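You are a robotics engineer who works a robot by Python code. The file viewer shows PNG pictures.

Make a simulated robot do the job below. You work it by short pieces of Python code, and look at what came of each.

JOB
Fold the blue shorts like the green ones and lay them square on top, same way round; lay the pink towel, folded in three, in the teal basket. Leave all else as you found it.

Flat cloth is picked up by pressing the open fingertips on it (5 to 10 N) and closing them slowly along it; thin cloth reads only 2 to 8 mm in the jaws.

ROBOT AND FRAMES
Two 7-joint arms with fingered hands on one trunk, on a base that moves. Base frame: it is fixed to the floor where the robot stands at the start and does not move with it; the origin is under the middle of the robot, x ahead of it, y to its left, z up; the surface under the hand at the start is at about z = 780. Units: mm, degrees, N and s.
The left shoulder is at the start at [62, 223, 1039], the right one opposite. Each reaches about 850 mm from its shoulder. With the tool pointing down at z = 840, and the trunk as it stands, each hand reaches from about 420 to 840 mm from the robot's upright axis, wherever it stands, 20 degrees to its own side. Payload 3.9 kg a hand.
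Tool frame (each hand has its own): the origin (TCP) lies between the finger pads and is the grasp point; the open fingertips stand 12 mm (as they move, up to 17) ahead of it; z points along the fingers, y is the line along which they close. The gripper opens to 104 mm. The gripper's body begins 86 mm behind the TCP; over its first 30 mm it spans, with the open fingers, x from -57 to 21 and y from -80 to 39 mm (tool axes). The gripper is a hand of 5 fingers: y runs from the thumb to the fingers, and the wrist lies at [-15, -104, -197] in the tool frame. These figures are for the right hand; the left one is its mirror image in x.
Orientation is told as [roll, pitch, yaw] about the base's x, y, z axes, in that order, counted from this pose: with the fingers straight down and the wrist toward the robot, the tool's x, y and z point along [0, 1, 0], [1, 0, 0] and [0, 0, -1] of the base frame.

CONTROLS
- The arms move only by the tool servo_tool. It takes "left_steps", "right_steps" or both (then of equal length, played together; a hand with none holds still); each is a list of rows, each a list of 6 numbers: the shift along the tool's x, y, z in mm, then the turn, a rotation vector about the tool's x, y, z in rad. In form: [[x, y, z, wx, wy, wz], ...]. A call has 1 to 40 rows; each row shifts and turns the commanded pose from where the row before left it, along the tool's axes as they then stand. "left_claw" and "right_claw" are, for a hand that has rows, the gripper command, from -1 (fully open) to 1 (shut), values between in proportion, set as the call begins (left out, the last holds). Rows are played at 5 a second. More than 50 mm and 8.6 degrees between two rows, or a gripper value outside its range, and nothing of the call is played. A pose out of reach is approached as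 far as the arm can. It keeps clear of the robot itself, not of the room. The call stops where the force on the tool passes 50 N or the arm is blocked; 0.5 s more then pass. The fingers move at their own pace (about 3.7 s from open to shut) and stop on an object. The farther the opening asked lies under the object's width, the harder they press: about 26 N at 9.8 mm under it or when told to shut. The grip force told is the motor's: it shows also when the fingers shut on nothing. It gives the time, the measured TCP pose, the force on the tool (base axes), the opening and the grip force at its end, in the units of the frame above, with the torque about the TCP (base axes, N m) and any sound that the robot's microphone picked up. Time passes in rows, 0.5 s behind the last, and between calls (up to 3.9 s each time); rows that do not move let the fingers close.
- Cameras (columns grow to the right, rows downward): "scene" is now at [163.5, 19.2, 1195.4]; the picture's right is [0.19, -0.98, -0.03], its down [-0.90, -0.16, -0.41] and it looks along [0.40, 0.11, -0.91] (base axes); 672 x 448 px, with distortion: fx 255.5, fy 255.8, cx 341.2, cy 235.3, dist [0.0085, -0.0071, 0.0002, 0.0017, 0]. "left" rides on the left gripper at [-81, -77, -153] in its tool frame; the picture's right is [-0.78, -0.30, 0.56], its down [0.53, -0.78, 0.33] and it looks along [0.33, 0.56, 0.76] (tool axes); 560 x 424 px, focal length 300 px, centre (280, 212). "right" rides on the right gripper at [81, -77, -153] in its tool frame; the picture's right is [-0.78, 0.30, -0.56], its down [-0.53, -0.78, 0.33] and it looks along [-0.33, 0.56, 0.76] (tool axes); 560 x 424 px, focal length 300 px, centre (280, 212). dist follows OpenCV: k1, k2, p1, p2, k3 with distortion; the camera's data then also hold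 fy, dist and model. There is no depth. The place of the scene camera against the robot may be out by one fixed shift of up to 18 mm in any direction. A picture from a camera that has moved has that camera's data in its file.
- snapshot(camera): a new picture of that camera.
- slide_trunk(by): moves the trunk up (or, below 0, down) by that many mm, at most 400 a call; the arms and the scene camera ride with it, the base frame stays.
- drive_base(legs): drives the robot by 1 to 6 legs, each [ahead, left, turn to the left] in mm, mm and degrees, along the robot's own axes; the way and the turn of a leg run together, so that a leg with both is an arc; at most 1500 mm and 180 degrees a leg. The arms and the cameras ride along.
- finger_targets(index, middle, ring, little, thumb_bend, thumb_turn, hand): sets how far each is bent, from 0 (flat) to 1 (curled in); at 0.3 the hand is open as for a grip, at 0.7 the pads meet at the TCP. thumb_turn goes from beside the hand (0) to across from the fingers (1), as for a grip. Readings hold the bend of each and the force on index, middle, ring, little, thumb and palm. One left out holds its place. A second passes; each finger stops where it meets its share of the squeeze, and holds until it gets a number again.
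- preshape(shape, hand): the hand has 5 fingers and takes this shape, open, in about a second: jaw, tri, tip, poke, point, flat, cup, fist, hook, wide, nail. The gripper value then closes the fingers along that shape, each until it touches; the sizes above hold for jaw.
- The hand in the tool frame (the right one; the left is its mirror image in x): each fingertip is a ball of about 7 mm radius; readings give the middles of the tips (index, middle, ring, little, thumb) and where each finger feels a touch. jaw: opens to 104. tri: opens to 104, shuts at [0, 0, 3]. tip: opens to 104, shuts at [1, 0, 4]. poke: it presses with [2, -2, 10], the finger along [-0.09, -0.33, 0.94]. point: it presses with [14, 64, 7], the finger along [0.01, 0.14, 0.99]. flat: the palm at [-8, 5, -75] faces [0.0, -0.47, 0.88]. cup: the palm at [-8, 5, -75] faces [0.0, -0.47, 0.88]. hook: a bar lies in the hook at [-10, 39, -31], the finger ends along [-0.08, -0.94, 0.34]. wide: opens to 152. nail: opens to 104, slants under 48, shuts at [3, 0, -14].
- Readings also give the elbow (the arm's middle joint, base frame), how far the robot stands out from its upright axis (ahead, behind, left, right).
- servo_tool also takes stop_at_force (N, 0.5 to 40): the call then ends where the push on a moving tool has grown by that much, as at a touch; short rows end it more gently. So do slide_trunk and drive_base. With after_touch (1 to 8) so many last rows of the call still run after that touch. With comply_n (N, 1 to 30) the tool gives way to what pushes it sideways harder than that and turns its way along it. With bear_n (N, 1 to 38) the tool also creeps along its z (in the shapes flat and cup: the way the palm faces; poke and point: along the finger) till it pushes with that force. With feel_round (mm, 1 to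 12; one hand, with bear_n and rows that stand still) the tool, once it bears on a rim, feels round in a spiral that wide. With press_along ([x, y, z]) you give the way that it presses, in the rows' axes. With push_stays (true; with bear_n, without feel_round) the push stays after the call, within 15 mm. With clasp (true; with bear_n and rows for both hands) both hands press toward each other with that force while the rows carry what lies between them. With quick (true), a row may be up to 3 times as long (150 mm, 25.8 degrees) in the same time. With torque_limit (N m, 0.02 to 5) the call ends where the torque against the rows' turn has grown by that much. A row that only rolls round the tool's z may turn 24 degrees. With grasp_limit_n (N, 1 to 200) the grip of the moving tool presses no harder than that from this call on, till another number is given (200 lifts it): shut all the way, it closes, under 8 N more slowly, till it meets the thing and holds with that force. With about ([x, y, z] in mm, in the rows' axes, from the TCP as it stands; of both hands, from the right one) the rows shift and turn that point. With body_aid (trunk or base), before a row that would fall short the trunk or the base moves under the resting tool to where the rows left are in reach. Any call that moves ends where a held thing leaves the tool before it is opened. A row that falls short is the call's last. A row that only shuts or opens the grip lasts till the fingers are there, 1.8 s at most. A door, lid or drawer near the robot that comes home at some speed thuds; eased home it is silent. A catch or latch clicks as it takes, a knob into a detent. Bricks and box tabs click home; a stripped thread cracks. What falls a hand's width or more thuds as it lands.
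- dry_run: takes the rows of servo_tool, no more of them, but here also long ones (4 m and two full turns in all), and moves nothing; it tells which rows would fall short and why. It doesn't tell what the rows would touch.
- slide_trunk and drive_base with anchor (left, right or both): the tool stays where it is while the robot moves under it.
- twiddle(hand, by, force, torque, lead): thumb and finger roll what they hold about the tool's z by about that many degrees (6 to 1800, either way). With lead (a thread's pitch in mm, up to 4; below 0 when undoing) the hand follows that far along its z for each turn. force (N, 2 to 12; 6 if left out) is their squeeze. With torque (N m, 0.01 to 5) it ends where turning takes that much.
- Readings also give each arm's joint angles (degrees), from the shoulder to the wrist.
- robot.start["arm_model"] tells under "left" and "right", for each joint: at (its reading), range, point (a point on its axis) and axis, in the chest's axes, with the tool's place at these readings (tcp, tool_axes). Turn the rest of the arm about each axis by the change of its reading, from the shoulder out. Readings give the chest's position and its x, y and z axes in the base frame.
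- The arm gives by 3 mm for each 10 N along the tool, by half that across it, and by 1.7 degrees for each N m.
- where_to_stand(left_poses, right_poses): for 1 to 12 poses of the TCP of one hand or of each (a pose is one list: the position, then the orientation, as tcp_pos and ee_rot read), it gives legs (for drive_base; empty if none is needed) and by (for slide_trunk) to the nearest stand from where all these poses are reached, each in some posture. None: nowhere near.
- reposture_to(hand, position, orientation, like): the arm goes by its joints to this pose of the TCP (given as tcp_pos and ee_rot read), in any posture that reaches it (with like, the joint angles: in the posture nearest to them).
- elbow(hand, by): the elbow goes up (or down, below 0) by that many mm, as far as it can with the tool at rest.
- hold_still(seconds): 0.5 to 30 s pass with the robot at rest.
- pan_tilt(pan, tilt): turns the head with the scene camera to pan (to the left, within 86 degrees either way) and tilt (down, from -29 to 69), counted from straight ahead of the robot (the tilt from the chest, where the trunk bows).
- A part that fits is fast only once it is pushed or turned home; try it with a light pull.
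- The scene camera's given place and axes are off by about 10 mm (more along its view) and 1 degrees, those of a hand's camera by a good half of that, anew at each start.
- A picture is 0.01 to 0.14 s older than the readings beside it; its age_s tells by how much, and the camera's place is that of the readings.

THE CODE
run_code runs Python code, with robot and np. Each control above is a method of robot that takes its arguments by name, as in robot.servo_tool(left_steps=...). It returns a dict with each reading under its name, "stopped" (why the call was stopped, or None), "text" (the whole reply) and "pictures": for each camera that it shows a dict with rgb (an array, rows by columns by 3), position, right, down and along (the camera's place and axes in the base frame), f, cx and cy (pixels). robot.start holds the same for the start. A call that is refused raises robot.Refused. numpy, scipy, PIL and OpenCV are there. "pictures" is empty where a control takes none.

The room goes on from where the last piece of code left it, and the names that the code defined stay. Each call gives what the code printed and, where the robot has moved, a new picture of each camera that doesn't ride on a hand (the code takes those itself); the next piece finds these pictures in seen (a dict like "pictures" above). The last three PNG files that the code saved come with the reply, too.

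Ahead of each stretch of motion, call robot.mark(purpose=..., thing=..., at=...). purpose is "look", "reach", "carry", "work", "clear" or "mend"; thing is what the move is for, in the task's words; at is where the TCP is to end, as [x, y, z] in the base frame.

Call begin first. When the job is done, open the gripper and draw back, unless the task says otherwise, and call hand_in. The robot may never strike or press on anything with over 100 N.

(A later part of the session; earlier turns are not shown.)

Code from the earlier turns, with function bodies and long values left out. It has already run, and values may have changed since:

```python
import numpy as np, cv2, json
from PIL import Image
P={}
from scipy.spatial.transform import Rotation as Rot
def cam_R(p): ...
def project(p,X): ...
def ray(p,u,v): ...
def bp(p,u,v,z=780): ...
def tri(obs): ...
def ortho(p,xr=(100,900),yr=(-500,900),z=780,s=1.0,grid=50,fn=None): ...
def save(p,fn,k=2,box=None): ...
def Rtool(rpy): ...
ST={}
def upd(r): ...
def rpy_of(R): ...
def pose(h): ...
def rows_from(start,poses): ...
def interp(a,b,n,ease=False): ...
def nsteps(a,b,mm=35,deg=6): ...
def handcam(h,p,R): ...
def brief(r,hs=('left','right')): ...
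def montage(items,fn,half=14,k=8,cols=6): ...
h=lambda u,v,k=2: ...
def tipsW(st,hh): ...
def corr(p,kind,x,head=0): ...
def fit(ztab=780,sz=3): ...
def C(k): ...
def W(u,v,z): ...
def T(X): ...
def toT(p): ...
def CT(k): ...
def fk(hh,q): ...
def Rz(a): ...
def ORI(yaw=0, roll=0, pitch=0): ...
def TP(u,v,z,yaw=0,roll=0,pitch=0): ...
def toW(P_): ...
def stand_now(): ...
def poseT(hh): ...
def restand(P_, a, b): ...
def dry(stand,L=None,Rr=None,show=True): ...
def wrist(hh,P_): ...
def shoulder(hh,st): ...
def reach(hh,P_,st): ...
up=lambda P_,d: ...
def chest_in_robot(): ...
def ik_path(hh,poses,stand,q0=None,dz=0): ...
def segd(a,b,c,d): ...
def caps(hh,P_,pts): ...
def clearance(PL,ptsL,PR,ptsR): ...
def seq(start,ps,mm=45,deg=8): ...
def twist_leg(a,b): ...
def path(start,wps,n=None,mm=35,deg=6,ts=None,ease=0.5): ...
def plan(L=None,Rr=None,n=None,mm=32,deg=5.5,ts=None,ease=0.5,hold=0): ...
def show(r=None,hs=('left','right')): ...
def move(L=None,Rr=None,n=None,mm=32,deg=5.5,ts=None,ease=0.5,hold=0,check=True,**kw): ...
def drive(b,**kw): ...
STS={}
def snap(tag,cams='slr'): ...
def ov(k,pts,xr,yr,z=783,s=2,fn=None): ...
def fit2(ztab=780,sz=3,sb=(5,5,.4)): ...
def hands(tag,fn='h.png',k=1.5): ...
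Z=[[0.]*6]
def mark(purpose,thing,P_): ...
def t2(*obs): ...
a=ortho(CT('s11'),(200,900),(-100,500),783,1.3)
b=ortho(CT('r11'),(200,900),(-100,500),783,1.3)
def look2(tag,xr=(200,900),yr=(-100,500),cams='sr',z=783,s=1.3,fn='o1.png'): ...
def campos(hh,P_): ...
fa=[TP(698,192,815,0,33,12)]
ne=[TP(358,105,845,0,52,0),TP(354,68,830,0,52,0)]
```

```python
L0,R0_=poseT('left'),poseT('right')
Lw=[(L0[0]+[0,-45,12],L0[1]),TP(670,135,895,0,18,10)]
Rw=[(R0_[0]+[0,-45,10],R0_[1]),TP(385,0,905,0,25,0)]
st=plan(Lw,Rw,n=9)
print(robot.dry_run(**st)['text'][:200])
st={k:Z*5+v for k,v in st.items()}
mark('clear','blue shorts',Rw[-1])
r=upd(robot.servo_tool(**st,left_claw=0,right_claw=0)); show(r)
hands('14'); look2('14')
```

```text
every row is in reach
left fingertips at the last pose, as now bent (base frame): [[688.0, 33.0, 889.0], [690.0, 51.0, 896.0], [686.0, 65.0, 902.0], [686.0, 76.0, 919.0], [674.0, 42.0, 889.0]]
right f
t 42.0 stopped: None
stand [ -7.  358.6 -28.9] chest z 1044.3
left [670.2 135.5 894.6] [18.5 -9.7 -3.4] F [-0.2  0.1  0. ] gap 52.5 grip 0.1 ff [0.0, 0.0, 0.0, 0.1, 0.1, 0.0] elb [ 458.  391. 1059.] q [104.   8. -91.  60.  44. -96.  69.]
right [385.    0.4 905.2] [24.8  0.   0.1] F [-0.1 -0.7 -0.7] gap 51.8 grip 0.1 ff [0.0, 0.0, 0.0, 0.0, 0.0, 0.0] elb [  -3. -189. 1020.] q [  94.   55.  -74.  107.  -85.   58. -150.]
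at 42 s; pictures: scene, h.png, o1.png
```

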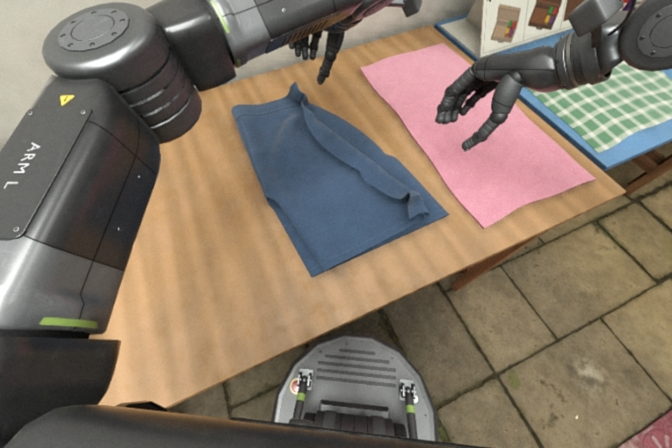

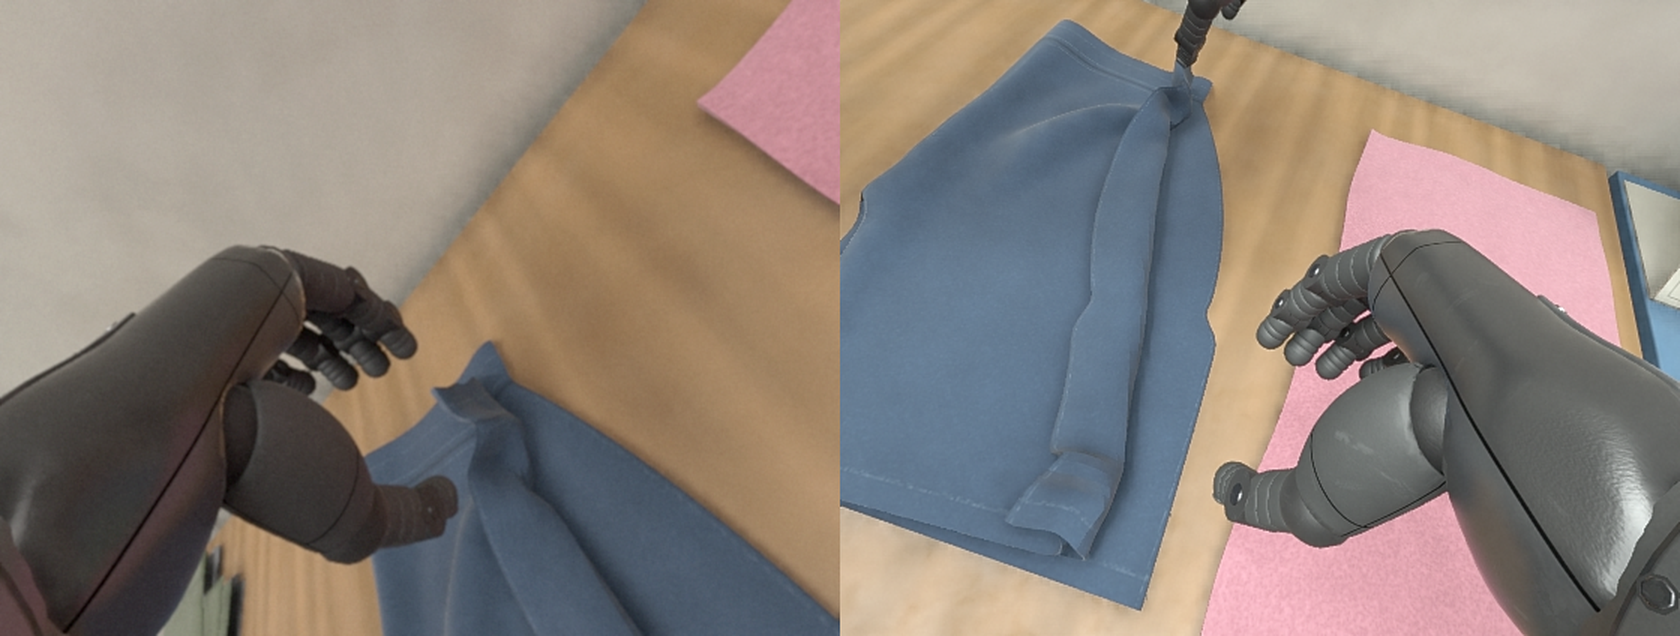

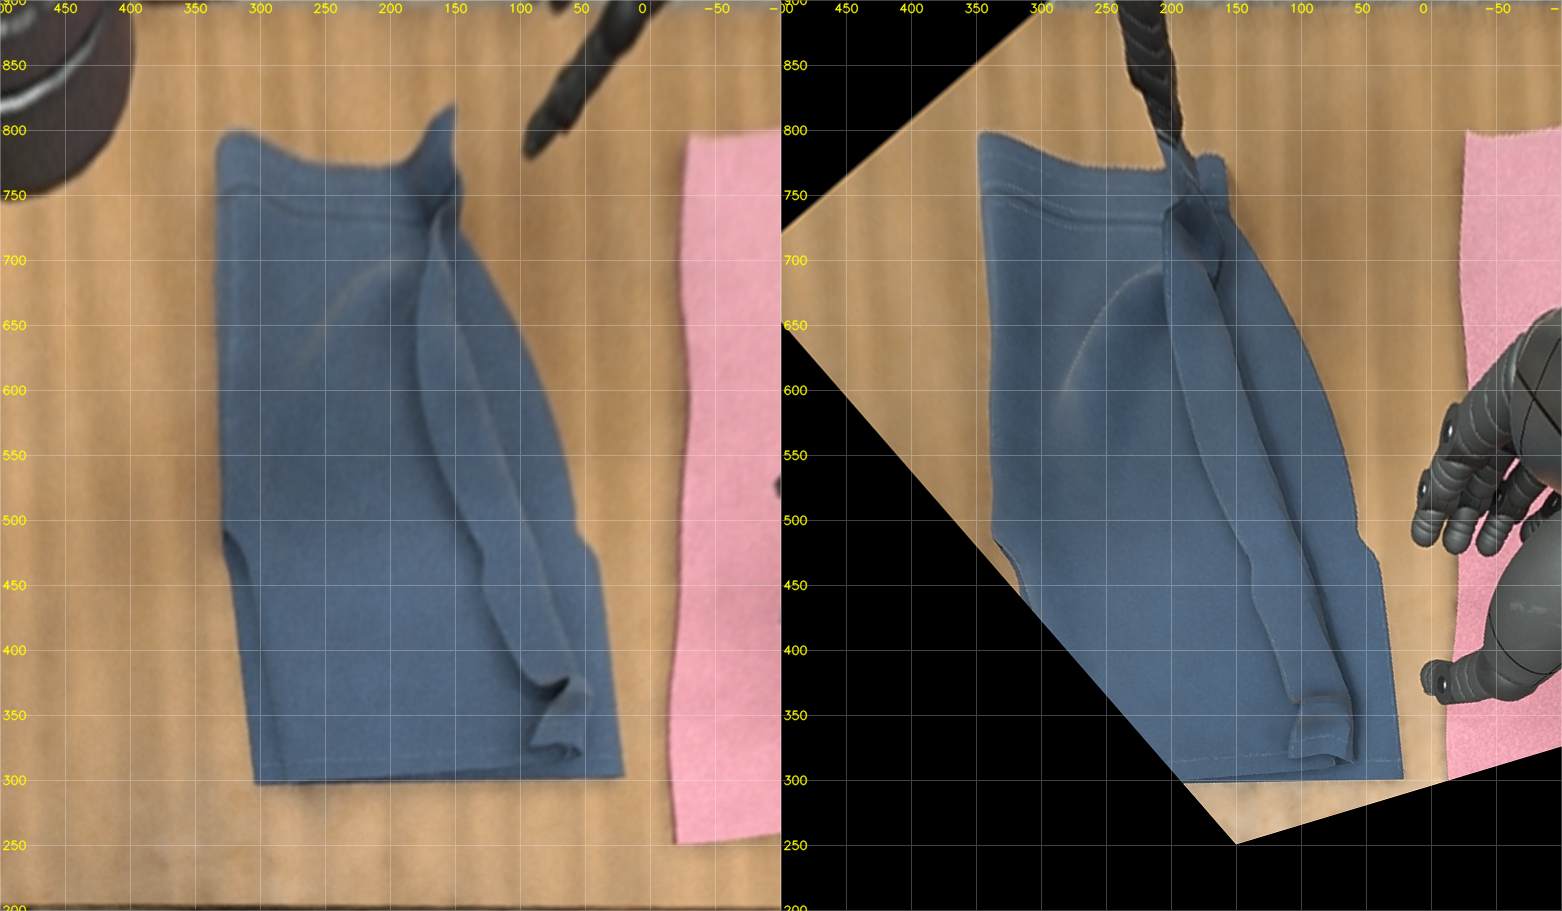

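```python
Ls=TP(678,212,801,8,-4,1); Le=TP(700,100,801,3,-5,1)
Rs=TP(392,155,800,15,0,1); Re=TP(388,28,800,8,0,1)
dry(stand_now(),[up(Ls,50),Ls,Le],[up(Rs,50),Rs,Re])
mark('mend','blue shorts, brush the turned edge flat',Re)
r=move([up(Ls,45),Ls],[up(Rs,45),Rs],n=13,left_claw=-0.4,right_claw=-0.4,ts=[0,0.65,1])
snap('15')
if r and not r['stopped'] and max(ST['left_force'][2],ST['right_force'][2])<2.5:
    r=move([Le],[Re],n=11,ease=0.2,left_claw=-1,right_claw=-1)
hands('16'); look2('16')
```

```text
(np.float64(-6.995807093337516), np.float64(358.59171585957307), -28.9) every row is in reach
t 45.5 stopped: None
stand [ -7.  358.6 -28.9] chest z 1044.8
left [677.8 212.3 801. ] [-4.2 -0.3  8.1] F [-0.2  0.1  0.2] gap 71.0 grip 0.1 ff [0.0, 0.0, 0.0, 0.1, 0.1, 0.0] elb [484. 519. 994.] q [ 91.  31. -82.  81.  44. -85.  88.]
right [392.3 156.  800.6] [ 0.2 -1.2 15.1] F [-0.1 -0.1  0.2] gap 73.3 grip 0.0 ff [0.0, 0.0, 0.0, 0.0, 0.1, 0.0] elb [ 121. -138.  997.] q [  92.   31.  -89.  120. -127.   64. -128.]
t 48.8 stopped: None
stand [ -7.  358.6 -28.9] chest z 1044.9
left [699.3  98.6 801.3] [-4.7 -0.7  3.2] F [-0.2  0.2  0. ] gap 97.9 grip 0.0 ff [0.0, 0.1, 0.1, 0.0, 0.0, 0.0] elb [ 460.  401. 1000.] q [ 93.  10. -82.  50.  45. -75.  78.]
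right [387.5  27.6 800.3] [-0.1 -0.9  7.8] F [ 0.  -0.3 -0.1] gap 96.9 grip 0.1 ff [0.0, 0.0, 0.1, 0.0, 0.0, 0.0] elb [  37. -179. 1006.] q [  93.   48.  -88.  117. -120.   58. -141.]
at 49 s; pictures: scene, h.png, o1.png
```

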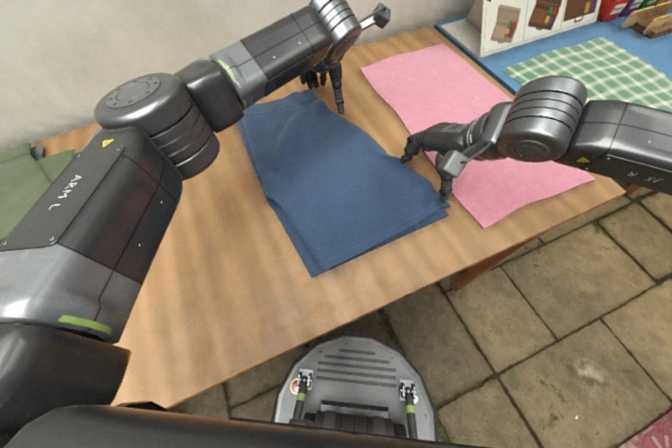

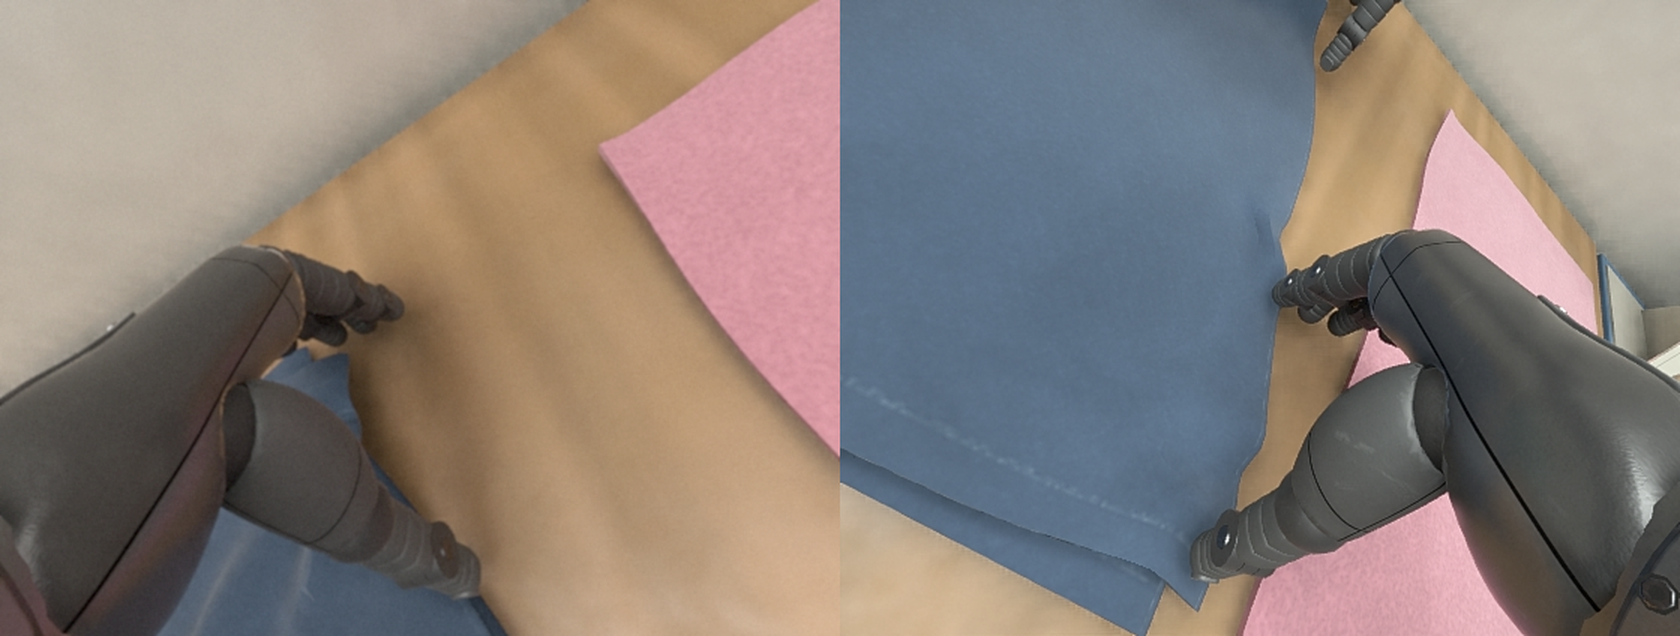

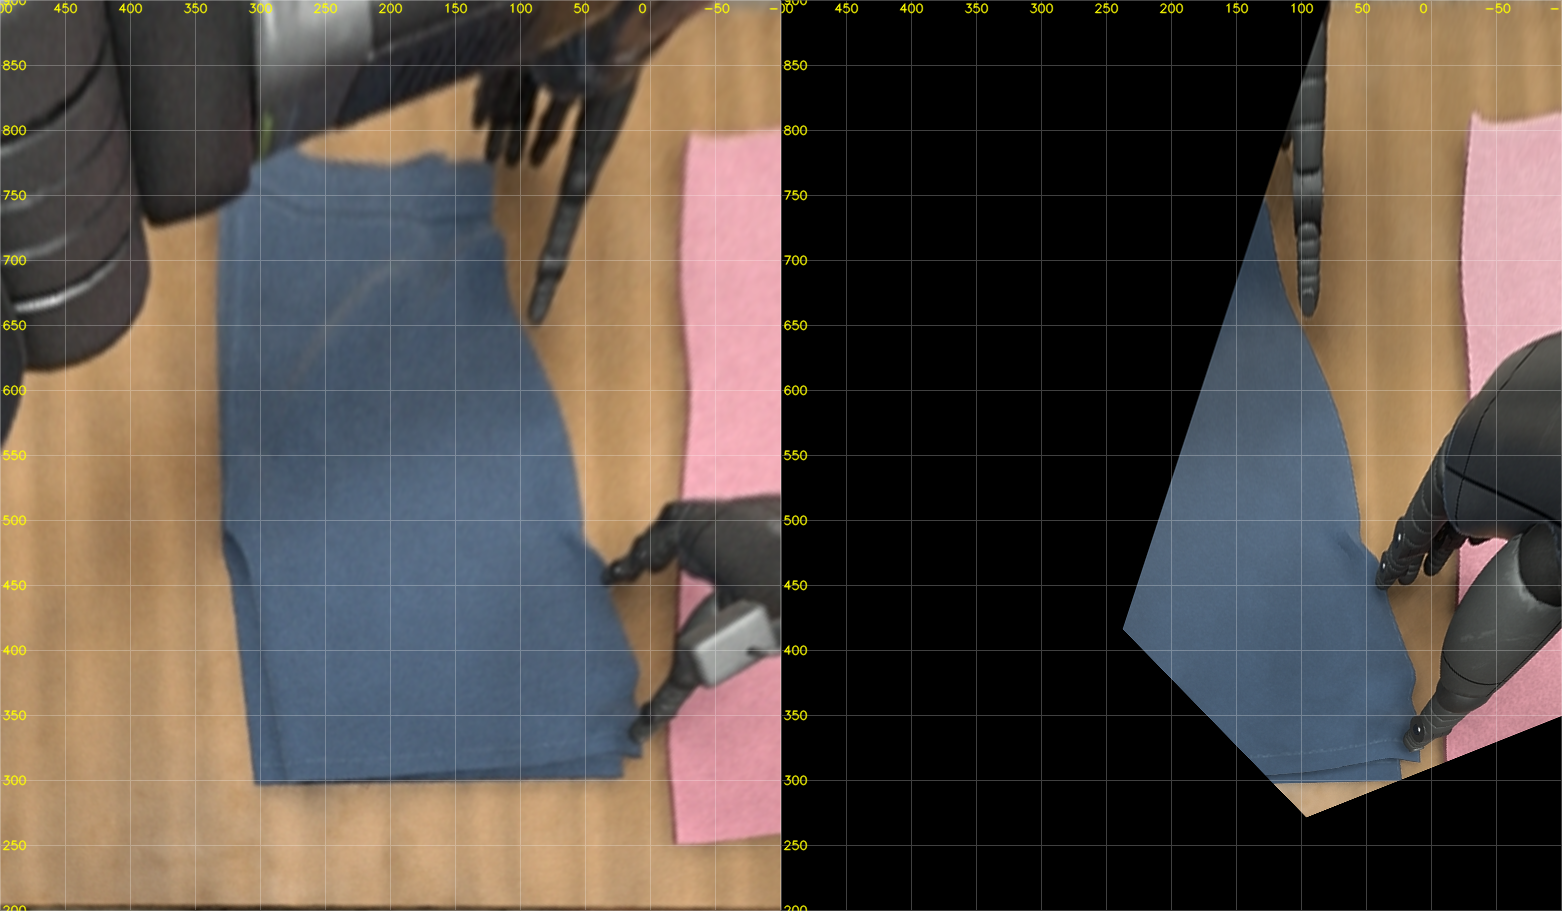

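```python
def enh(p,fn,k,box):
    im=np.array(Image.fromarray(p['rgb']).crop(box)).astype(float)
    im=cv2.resize(im,None,fx=k,fy=k,interpolation=cv2.INTER_CUBIC)
    lo,hi=np.percentile(im,1),np.percentile(im,70)
    Image.fromarray(np.clip((im-lo)/(hi-lo)*200+15,0,255).astype(np.uint8)).save(fn)
enh(P['r16'],'z.png',4,(190,60,380,424))
enh(P['s16'],'z2.png',5,(230,70,470,285))
# side profile of closed right hand in its tool y-z plane
st=STS['s13']; c=C('s13'); p0=np.array(st['right_tcp_pos']); Rr_=Rtool(st['right_ee_rot'])
ys=np.arange(-170,90,0.4); zs=np.arange(-260,40,0.4); Yg,Zg=np.meshgrid(ys,zs)
Wp=p0+np.stack([np.zeros_like(Yg),Yg,Zg],-1)@Rr_.T; uv=project(c,Wp).astype(np.float32)
im=cv2.remap(np.ascontiguousarray(c['rgb']),uv[...,0],uv[...,1],cv2.INTER_CUBIC)
for y in range(-150,90,50): cv2.line(im,(int((y+170)/.4),0),(int((y+170)/.4),749),(255,255,0),1); cv2.putText(im,str(y),(int((y+170)/.4),12),0,.45,(255,0,0))
for z in range(-250,40,50): cv2.line(im,(0,int((z+260)/.4)),(649,int((z+260)/.4)),(255,255,0),1); cv2.putText(im,str(z),(2,int((z+260)/.4)),0,.45,(255,0,0))
Image.fromarray(im).save('prof.png'); print(Rr_.T@(c['position']-p0))
```

```text
[ 442.19934121 -205.62803558  -54.34140375]
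at 49 s; pictures: z.png, z2.png, prof.png
```

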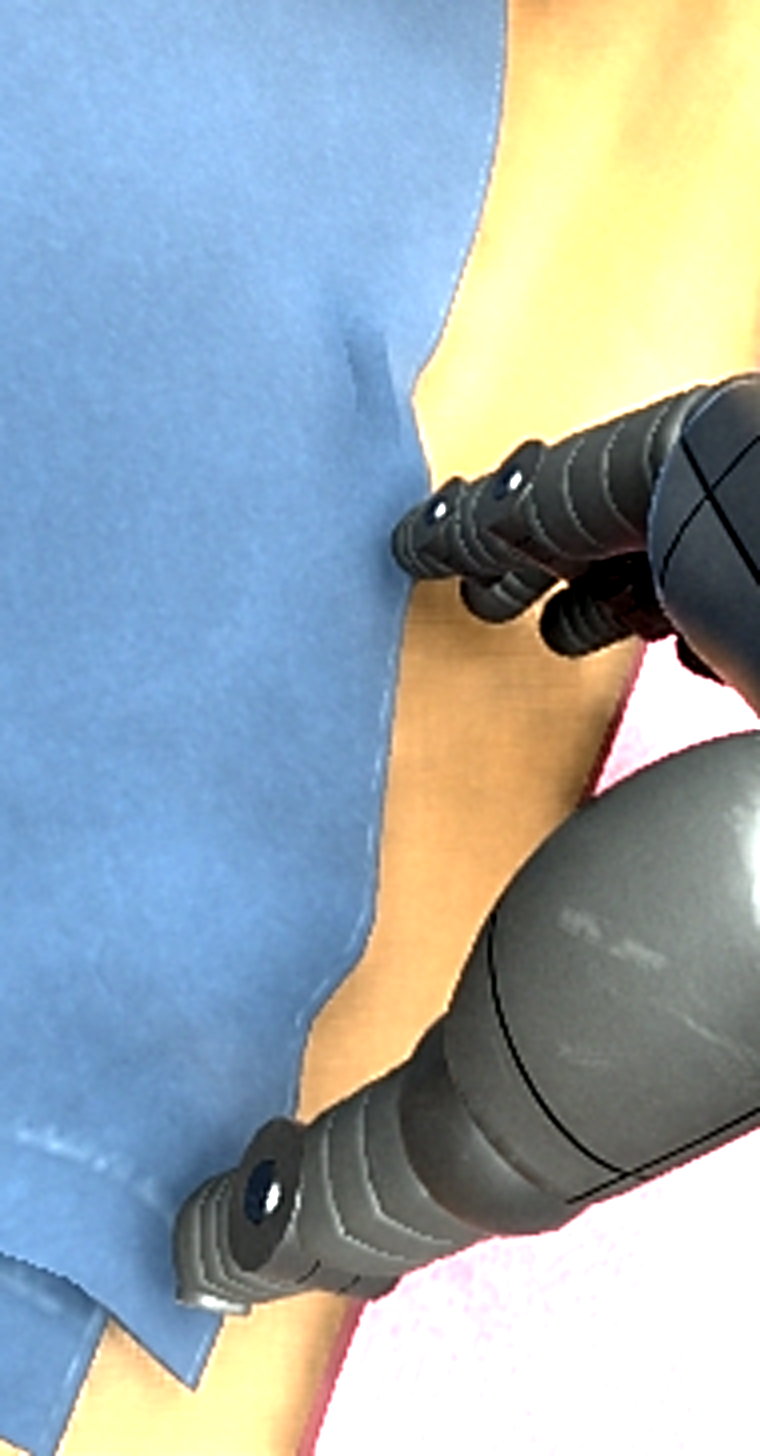

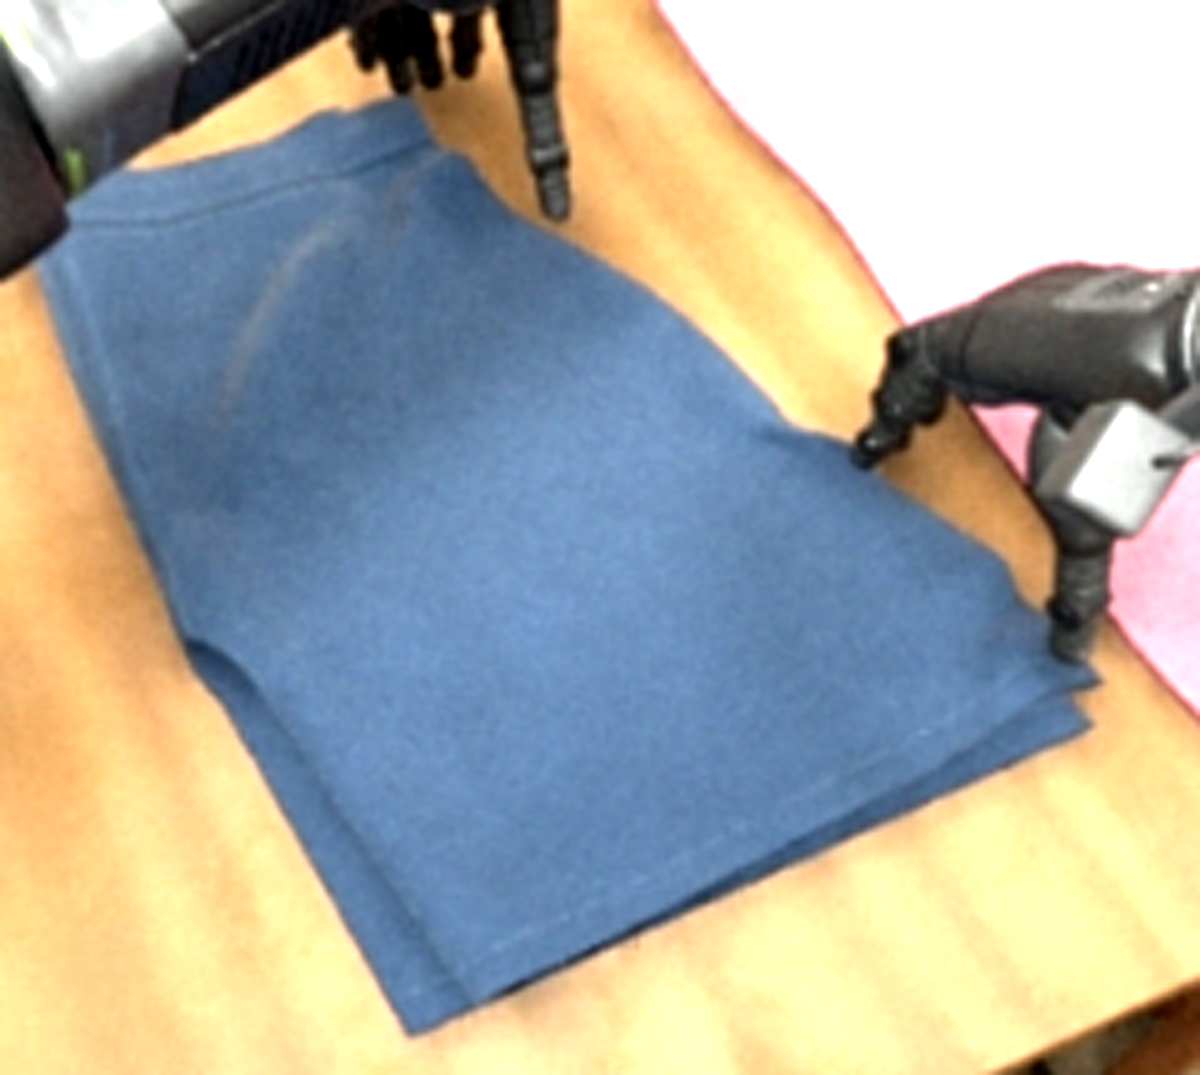

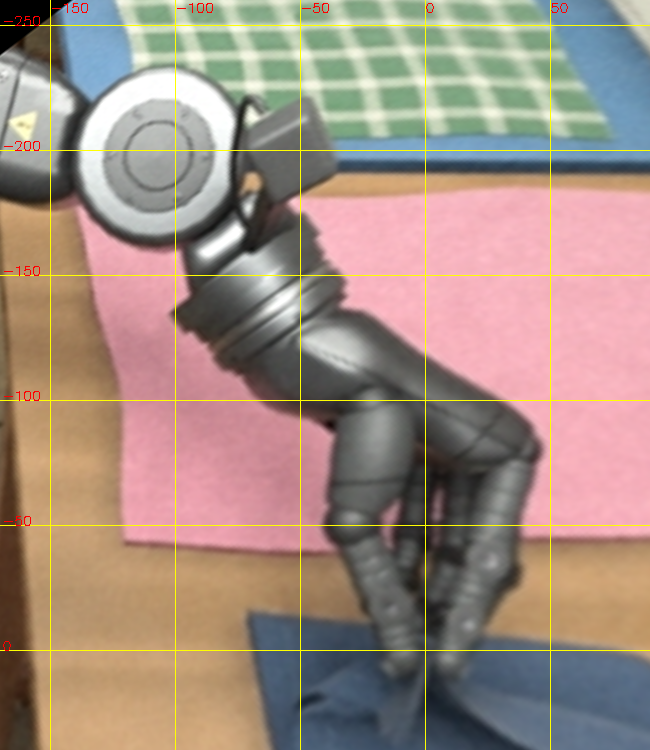

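```python
for yw,rl in[(8,0),(12,2),(15,3)]:
    Lg=TP(494,284,808,-yw,-rl,1); Rg=TP(499,82,808,yw,rl,1)
    print(yw,rl,campos('left',Lg).round(),campos('right',Rg).round())
    dry(stand_now(),[TP(650,160,860,0),up(Lg,45),Lg],[TP(420,45,850,8),up(Rg,45),Rg])
Lg=TP(494,284,808,-12,-2,1); Rg=TP(499,82,808,12,2,1)
for hh,g in(('left',Lg),('right',Rg)):
    o=ik_path(hh,seq(poseT(hh),[up(g,45),g]),stand_now())[-1]; print(hh,o[0].round(),o[1][3].round())
def pair(c,yaw,pitch,loc):
    M=Rz(yaw)@Rot.from_euler('y',-pitch,degrees=True).as_matrix()
    return [(np.array(c,float)+M@p,M@R) for p,R in loc]
loc=[(np.array([0,101,0.]),Lg[1]),(np.array([0,-101,0.]),Rg[1])]
for SD in[(0,760,3),(10,750,0),(20,740,5)]:
    ps=[pair((700,840,1110),0,35,loc),pair((850,840,1075),0,50,loc),pair((720,840,940),0,35,loc),pair((595,840,830),0,18,loc)]
    print([[round(reach(hh,p[i],SD)) for p in ps] for i,hh in enumerate(('left','right'))])
    dry(SD,[p[0] for p in ps],[p[1] for p in ps])
```

```text
8 0 [404. 215. 960.] [409. 151. 960.]
(np.float64(-6.995807093337516), np.float64(358.59171585957307), -28.9) every row is in reach
12 2 [399. 227. 962.] [404. 139. 962.]
(np.float64(-6.995807093337516), np.float64(358.59171585957307), -28.9) every row is in reach
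15 3 [396. 234. 962.] [401. 132. 962.]
(np.float64(-6.995807093337516), np.float64(358.59171585957307), -28.9) every row is in reach
left [ 89.  49. -84. 130.  43. -94.  95.] [469. 621. 993.]
right [  94.   27.  -87.   93. -113.   55. -149.] [ 142. -127. 1002.]
[[485, 591, 474, 391], [489, 588, 477, 399]]
(0, 760, 3) every row is in reach
[[465, 569, 453, 370], [495, 593, 483, 406]]
(10, 750, 0) every row is in reach
[[474, 579, 462, 379], [471, 567, 457, 382]]
(20, 740, 5) every row is in reach
at 51 s; pictures: scene
```

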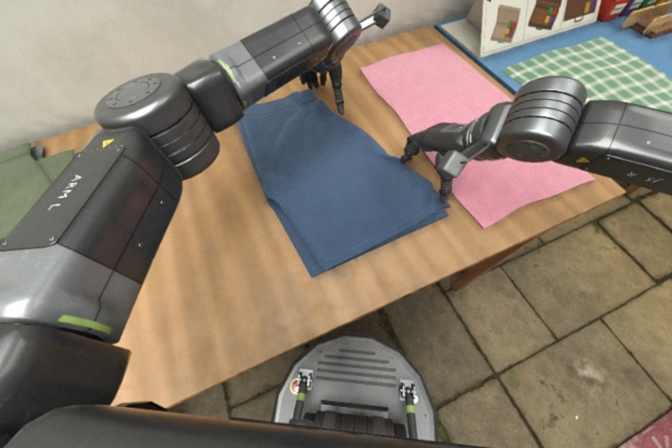

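```python
mark('reach','blue shorts, crotch line',Lg)
r=move([TP(660,150,850,0,-3,1),TP(520,272,848,-10,-2,1),Lg],[TP(410,38,845,8,0,1),TP(488,78,845,12,2,1),Rg],n=14,ts=[0,0.3,0.72,1],left_claw=-0.15,right_claw=-0.15)
hands('17'); look2('17',cams='slr',yr=(-50,400),s=1.2)
```

```text
t 54.8 stopped: None
stand [ -7.  358.6 -28.9] chest z 1045.4
left [495.  285.4 807.2] [ -2.4  -1.5 -12.1] F [-0.3  0.2  0.2] gap 59.8 grip 0.0 ff [0.1, 0.0, 0.0, 0.1, 0.1, 0.0] elb [468. 624. 993.] q [ 88.  50. -84. 130.  43. -94.  95.]
right [498.5  82.4 808. ] [ 1.8 -1.3 12.1] F [-0.2 -0.  -0.1] gap 59.5 grip 0.1 ff [0.0, 0.1, 0.0, 0.0, 0.0, 0.1] elb [ 140. -127. 1008.] q [  94.   27.  -88.   93. -112.   55. -149.]
at 55 s; pictures: scene, h.png, o1.png
```

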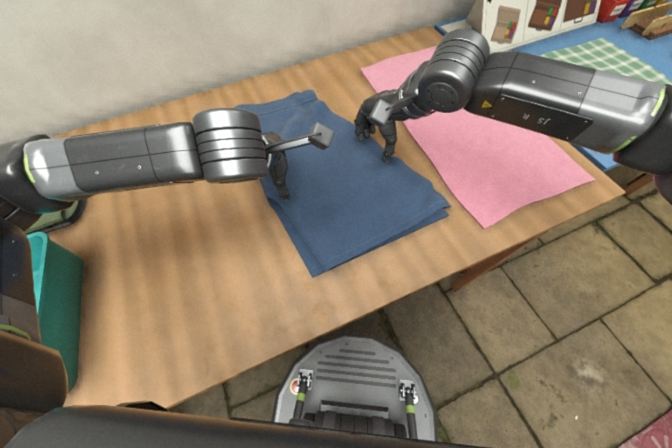

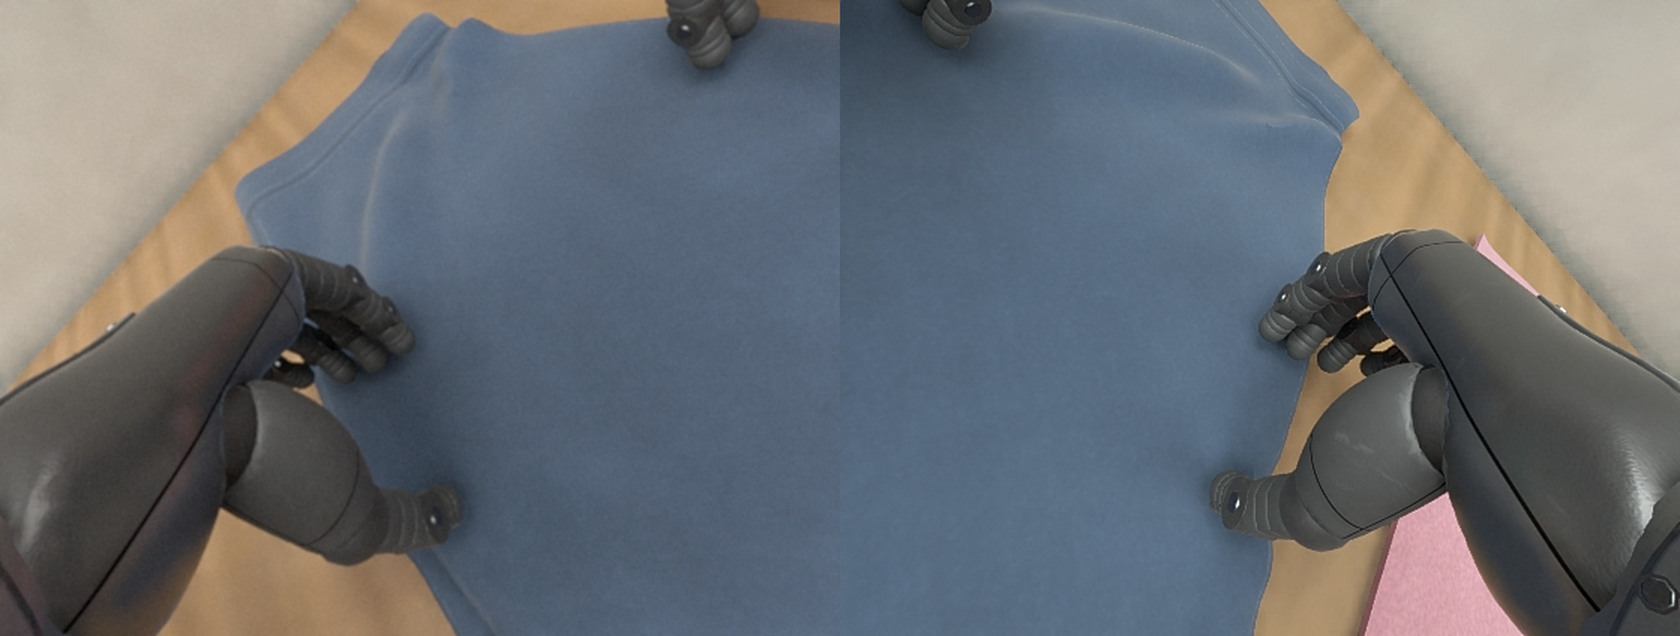

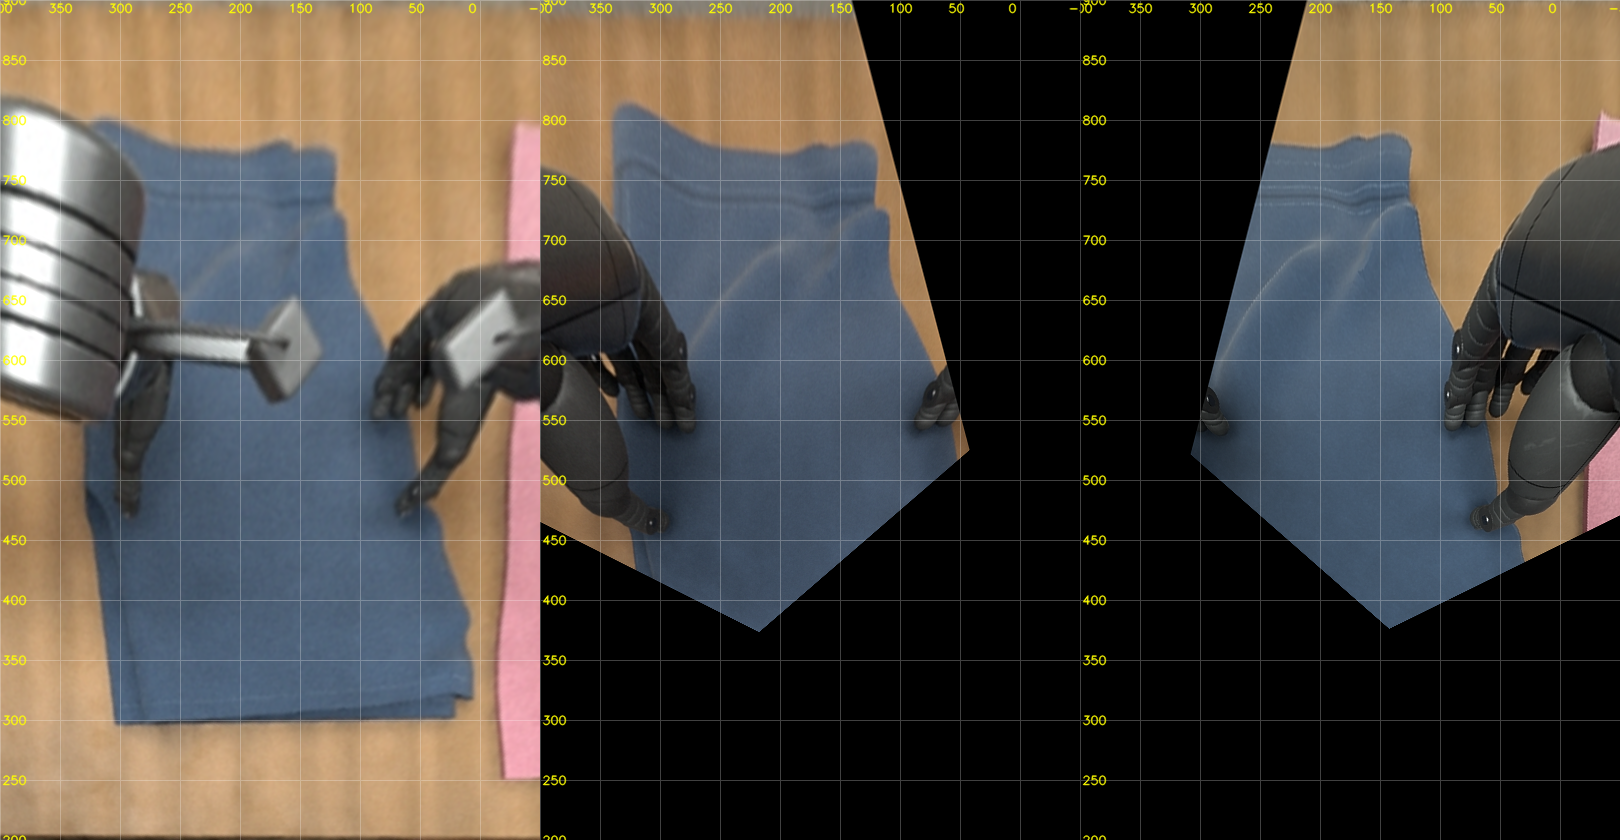

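```python
mark('work','blue shorts, pinch both layers at the crotch line',(495,285,795))
r=upd(robot.servo_tool(left_steps=Z*6,right_steps=Z*6,bear_n=8)); show(r)
snap('18')
r=upd(robot.servo_tool(left_steps=Z*13,right_steps=Z*13,left_claw=1,right_claw=1,bear_n=8)); show(r)
print(ST['left_fingertips'],ST['right_fingertips'])
hands('19'); look2('19',cams='slr',yr=(-50,400),s=1.2)
```

```text
t 56.5 stopped: None
stand [ -7.  358.6 -28.9] chest z 1045.6
left [495.2 284.6 795.3] [ -2.5  -1.4 -12.1] F [0.1 0.9 8.5] gap 59.5 grip 0.1 ff [0.0, 0.0, 0.0, 0.0, 0.0, 0.0] elb [467. 624. 986.] q [ 87.  49. -85. 129.  41. -93.  95.]
right [499.8  82.9 795.5] [ 1.7 -1.2 12. ] F [-0.6 -1.1  9.3] gap 60.0 grip 0.0 ff [0.1, 0.0, 0.0, 0.1, 0.1, 0.0] elb [ 142. -123. 1001.] q [  93.   27.  -88.   92. -114.   54. -149.]
t 62.1 stopped: None
stand [ -7.  358.6 -28.9] chest z 1045.5
left [494.5 283.5 795.5] [ -2.7  -1.6 -12.1] F [-1.9 -1.2  8. ] gap 0.0 grip 26.0 ff [0.1, 0.1, 0.1, 0.1, 0.0, 0.1] elb [467. 624. 985.] q [ 87.  49. -85. 129.  41. -93.  95.]
right [500.   84.4 796.9] [ 1.9 -1.8 12.2] F [0.8 2.  8.2] gap 0.0 grip 26.3 ff [0.1, 0.0, 0.0, 0.0, 0.0, 0.0] elb [ 141. -124. 1001.] q [  93.   27.  -88.   92. -114.   53. -149.]
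[[-7.1, 1.9, 4.2], [11.1, 2.0, 3.1], [26.5, 1.1, -0.1], [42.4, 1.7, -12.1], [-0.9, -15.2, 3.1]] [[5.8, 4.0, 5.2], [-9.1, 3.1, 5.1], [-26.9, 0.2, 1.3], [-42.6, 1.0, -12.1], [1.9, -14.5, 3.8]]
at 62 s; pictures: scene, h.png, o1.png
```

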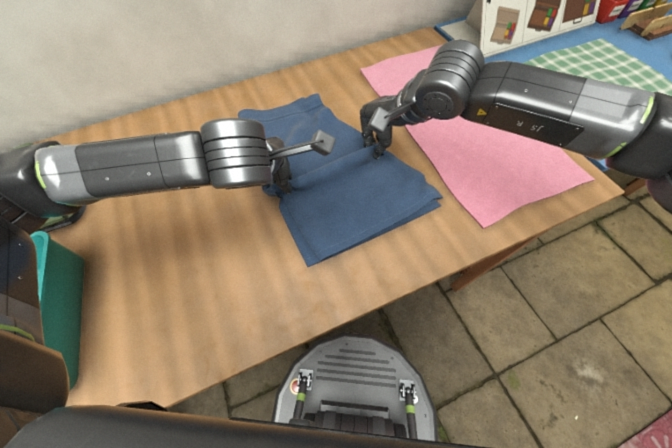

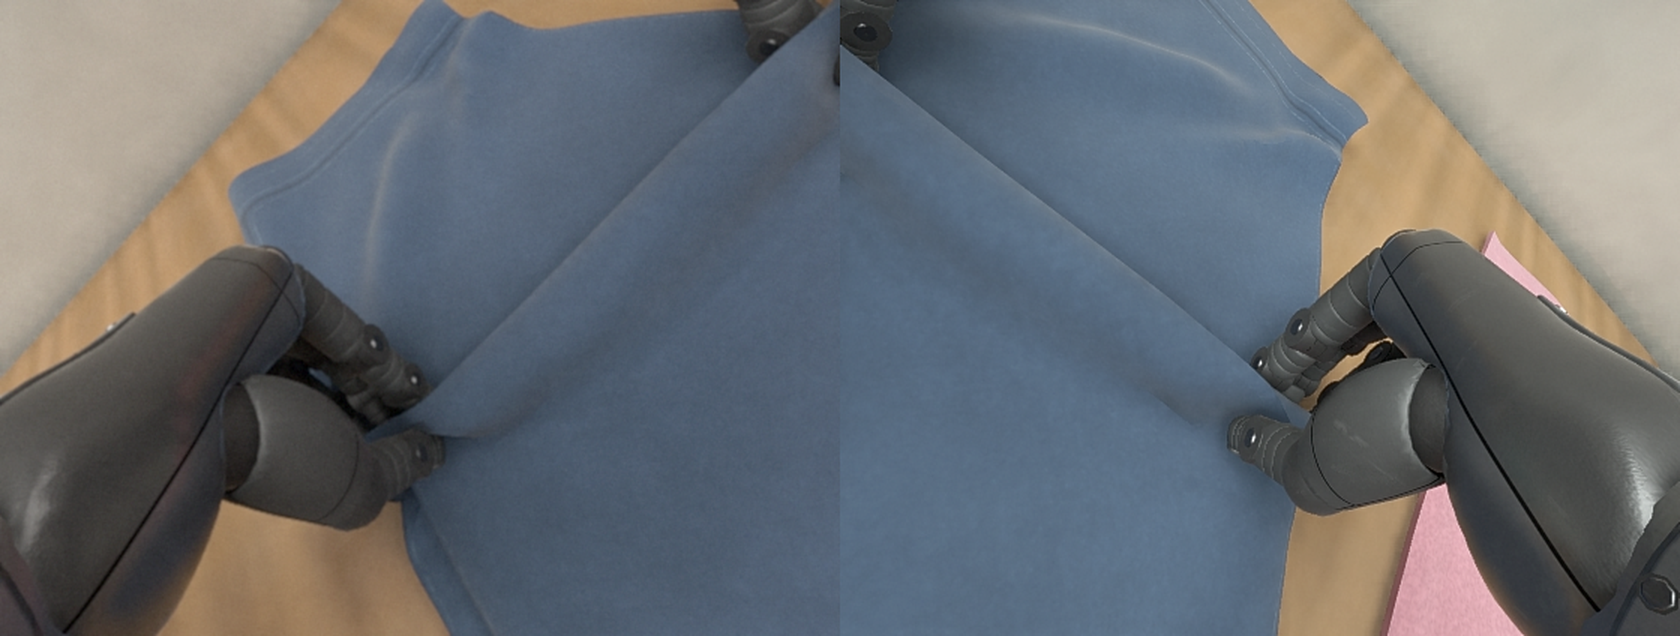

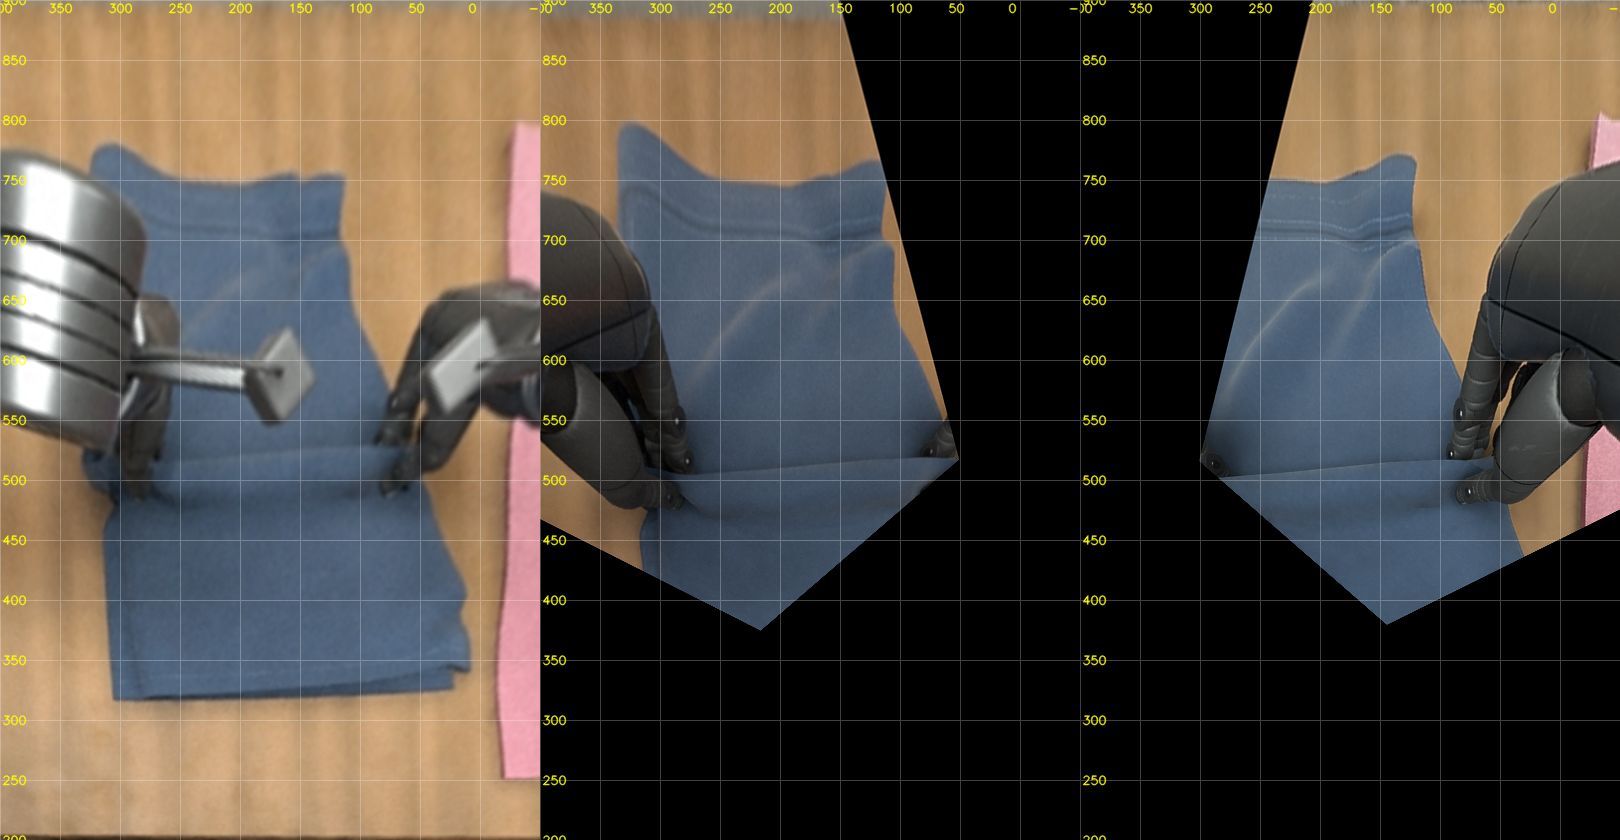

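```python
L0,R0_=poseT('left'),poseT('right')
c0=(L0[0]+R0_[0])/2; d=L0[0]-R0_[0]; yaw0=np.degrees(np.arctan2(-d[0],d[1])); print(c0,yaw0,np.linalg.norm(d))
M=Rz(yaw0).T; loc=[(M@(L0[0]-c0)*[1,1.01,0],M@L0[1]),(M@(R0_[0]-c0)*[1,1.01,0],M@R0_[1])]
def pmove(ps,**kw):
    q=[pair(*p,loc) for p in ps]; return move([a[0] for a in q],[a[1] for a in q],**kw)
mark('carry','blue shorts',(510,285,1100))
r=pmove([((502,c0[1],888),yaw0,2)],n=7)
hands('20')
save(P['s20'],'z.png',4,(200,40,480,290))
```

```text
[497.24227639 183.94716924 796.2       ] 1.5850974869845893 199.19118956419732
t 64.0 stopped: None
stand [ -7.  358.6 -28.9] chest z 1045.2
left [499.5 284.3 883.7] [ -1.9  -3.6 -12.1] F [-0.1 -2.9 -0.9] gap 0.0 grip 26.4 ff [0.0, 0.0, 0.0, 0.0, 0.0, 0.0] elb [ 474.  617. 1026.] q [  96.   48.  -77.  130.   53. -101.   92.]
right [504.1  83.1 882.6] [ 1.6 -3.1 12.4] F [ 0.1  2.7 -0.8] gap 0.0 grip 25.6 ff [0.1, 0.0, 0.0, 0.0, 0.0, 0.0] elb [ 142. -126. 1042.] q [ 101.   27.  -84.   93. -106.   60. -151.]
at 64 s; pictures: scene, h.png, z.png
```

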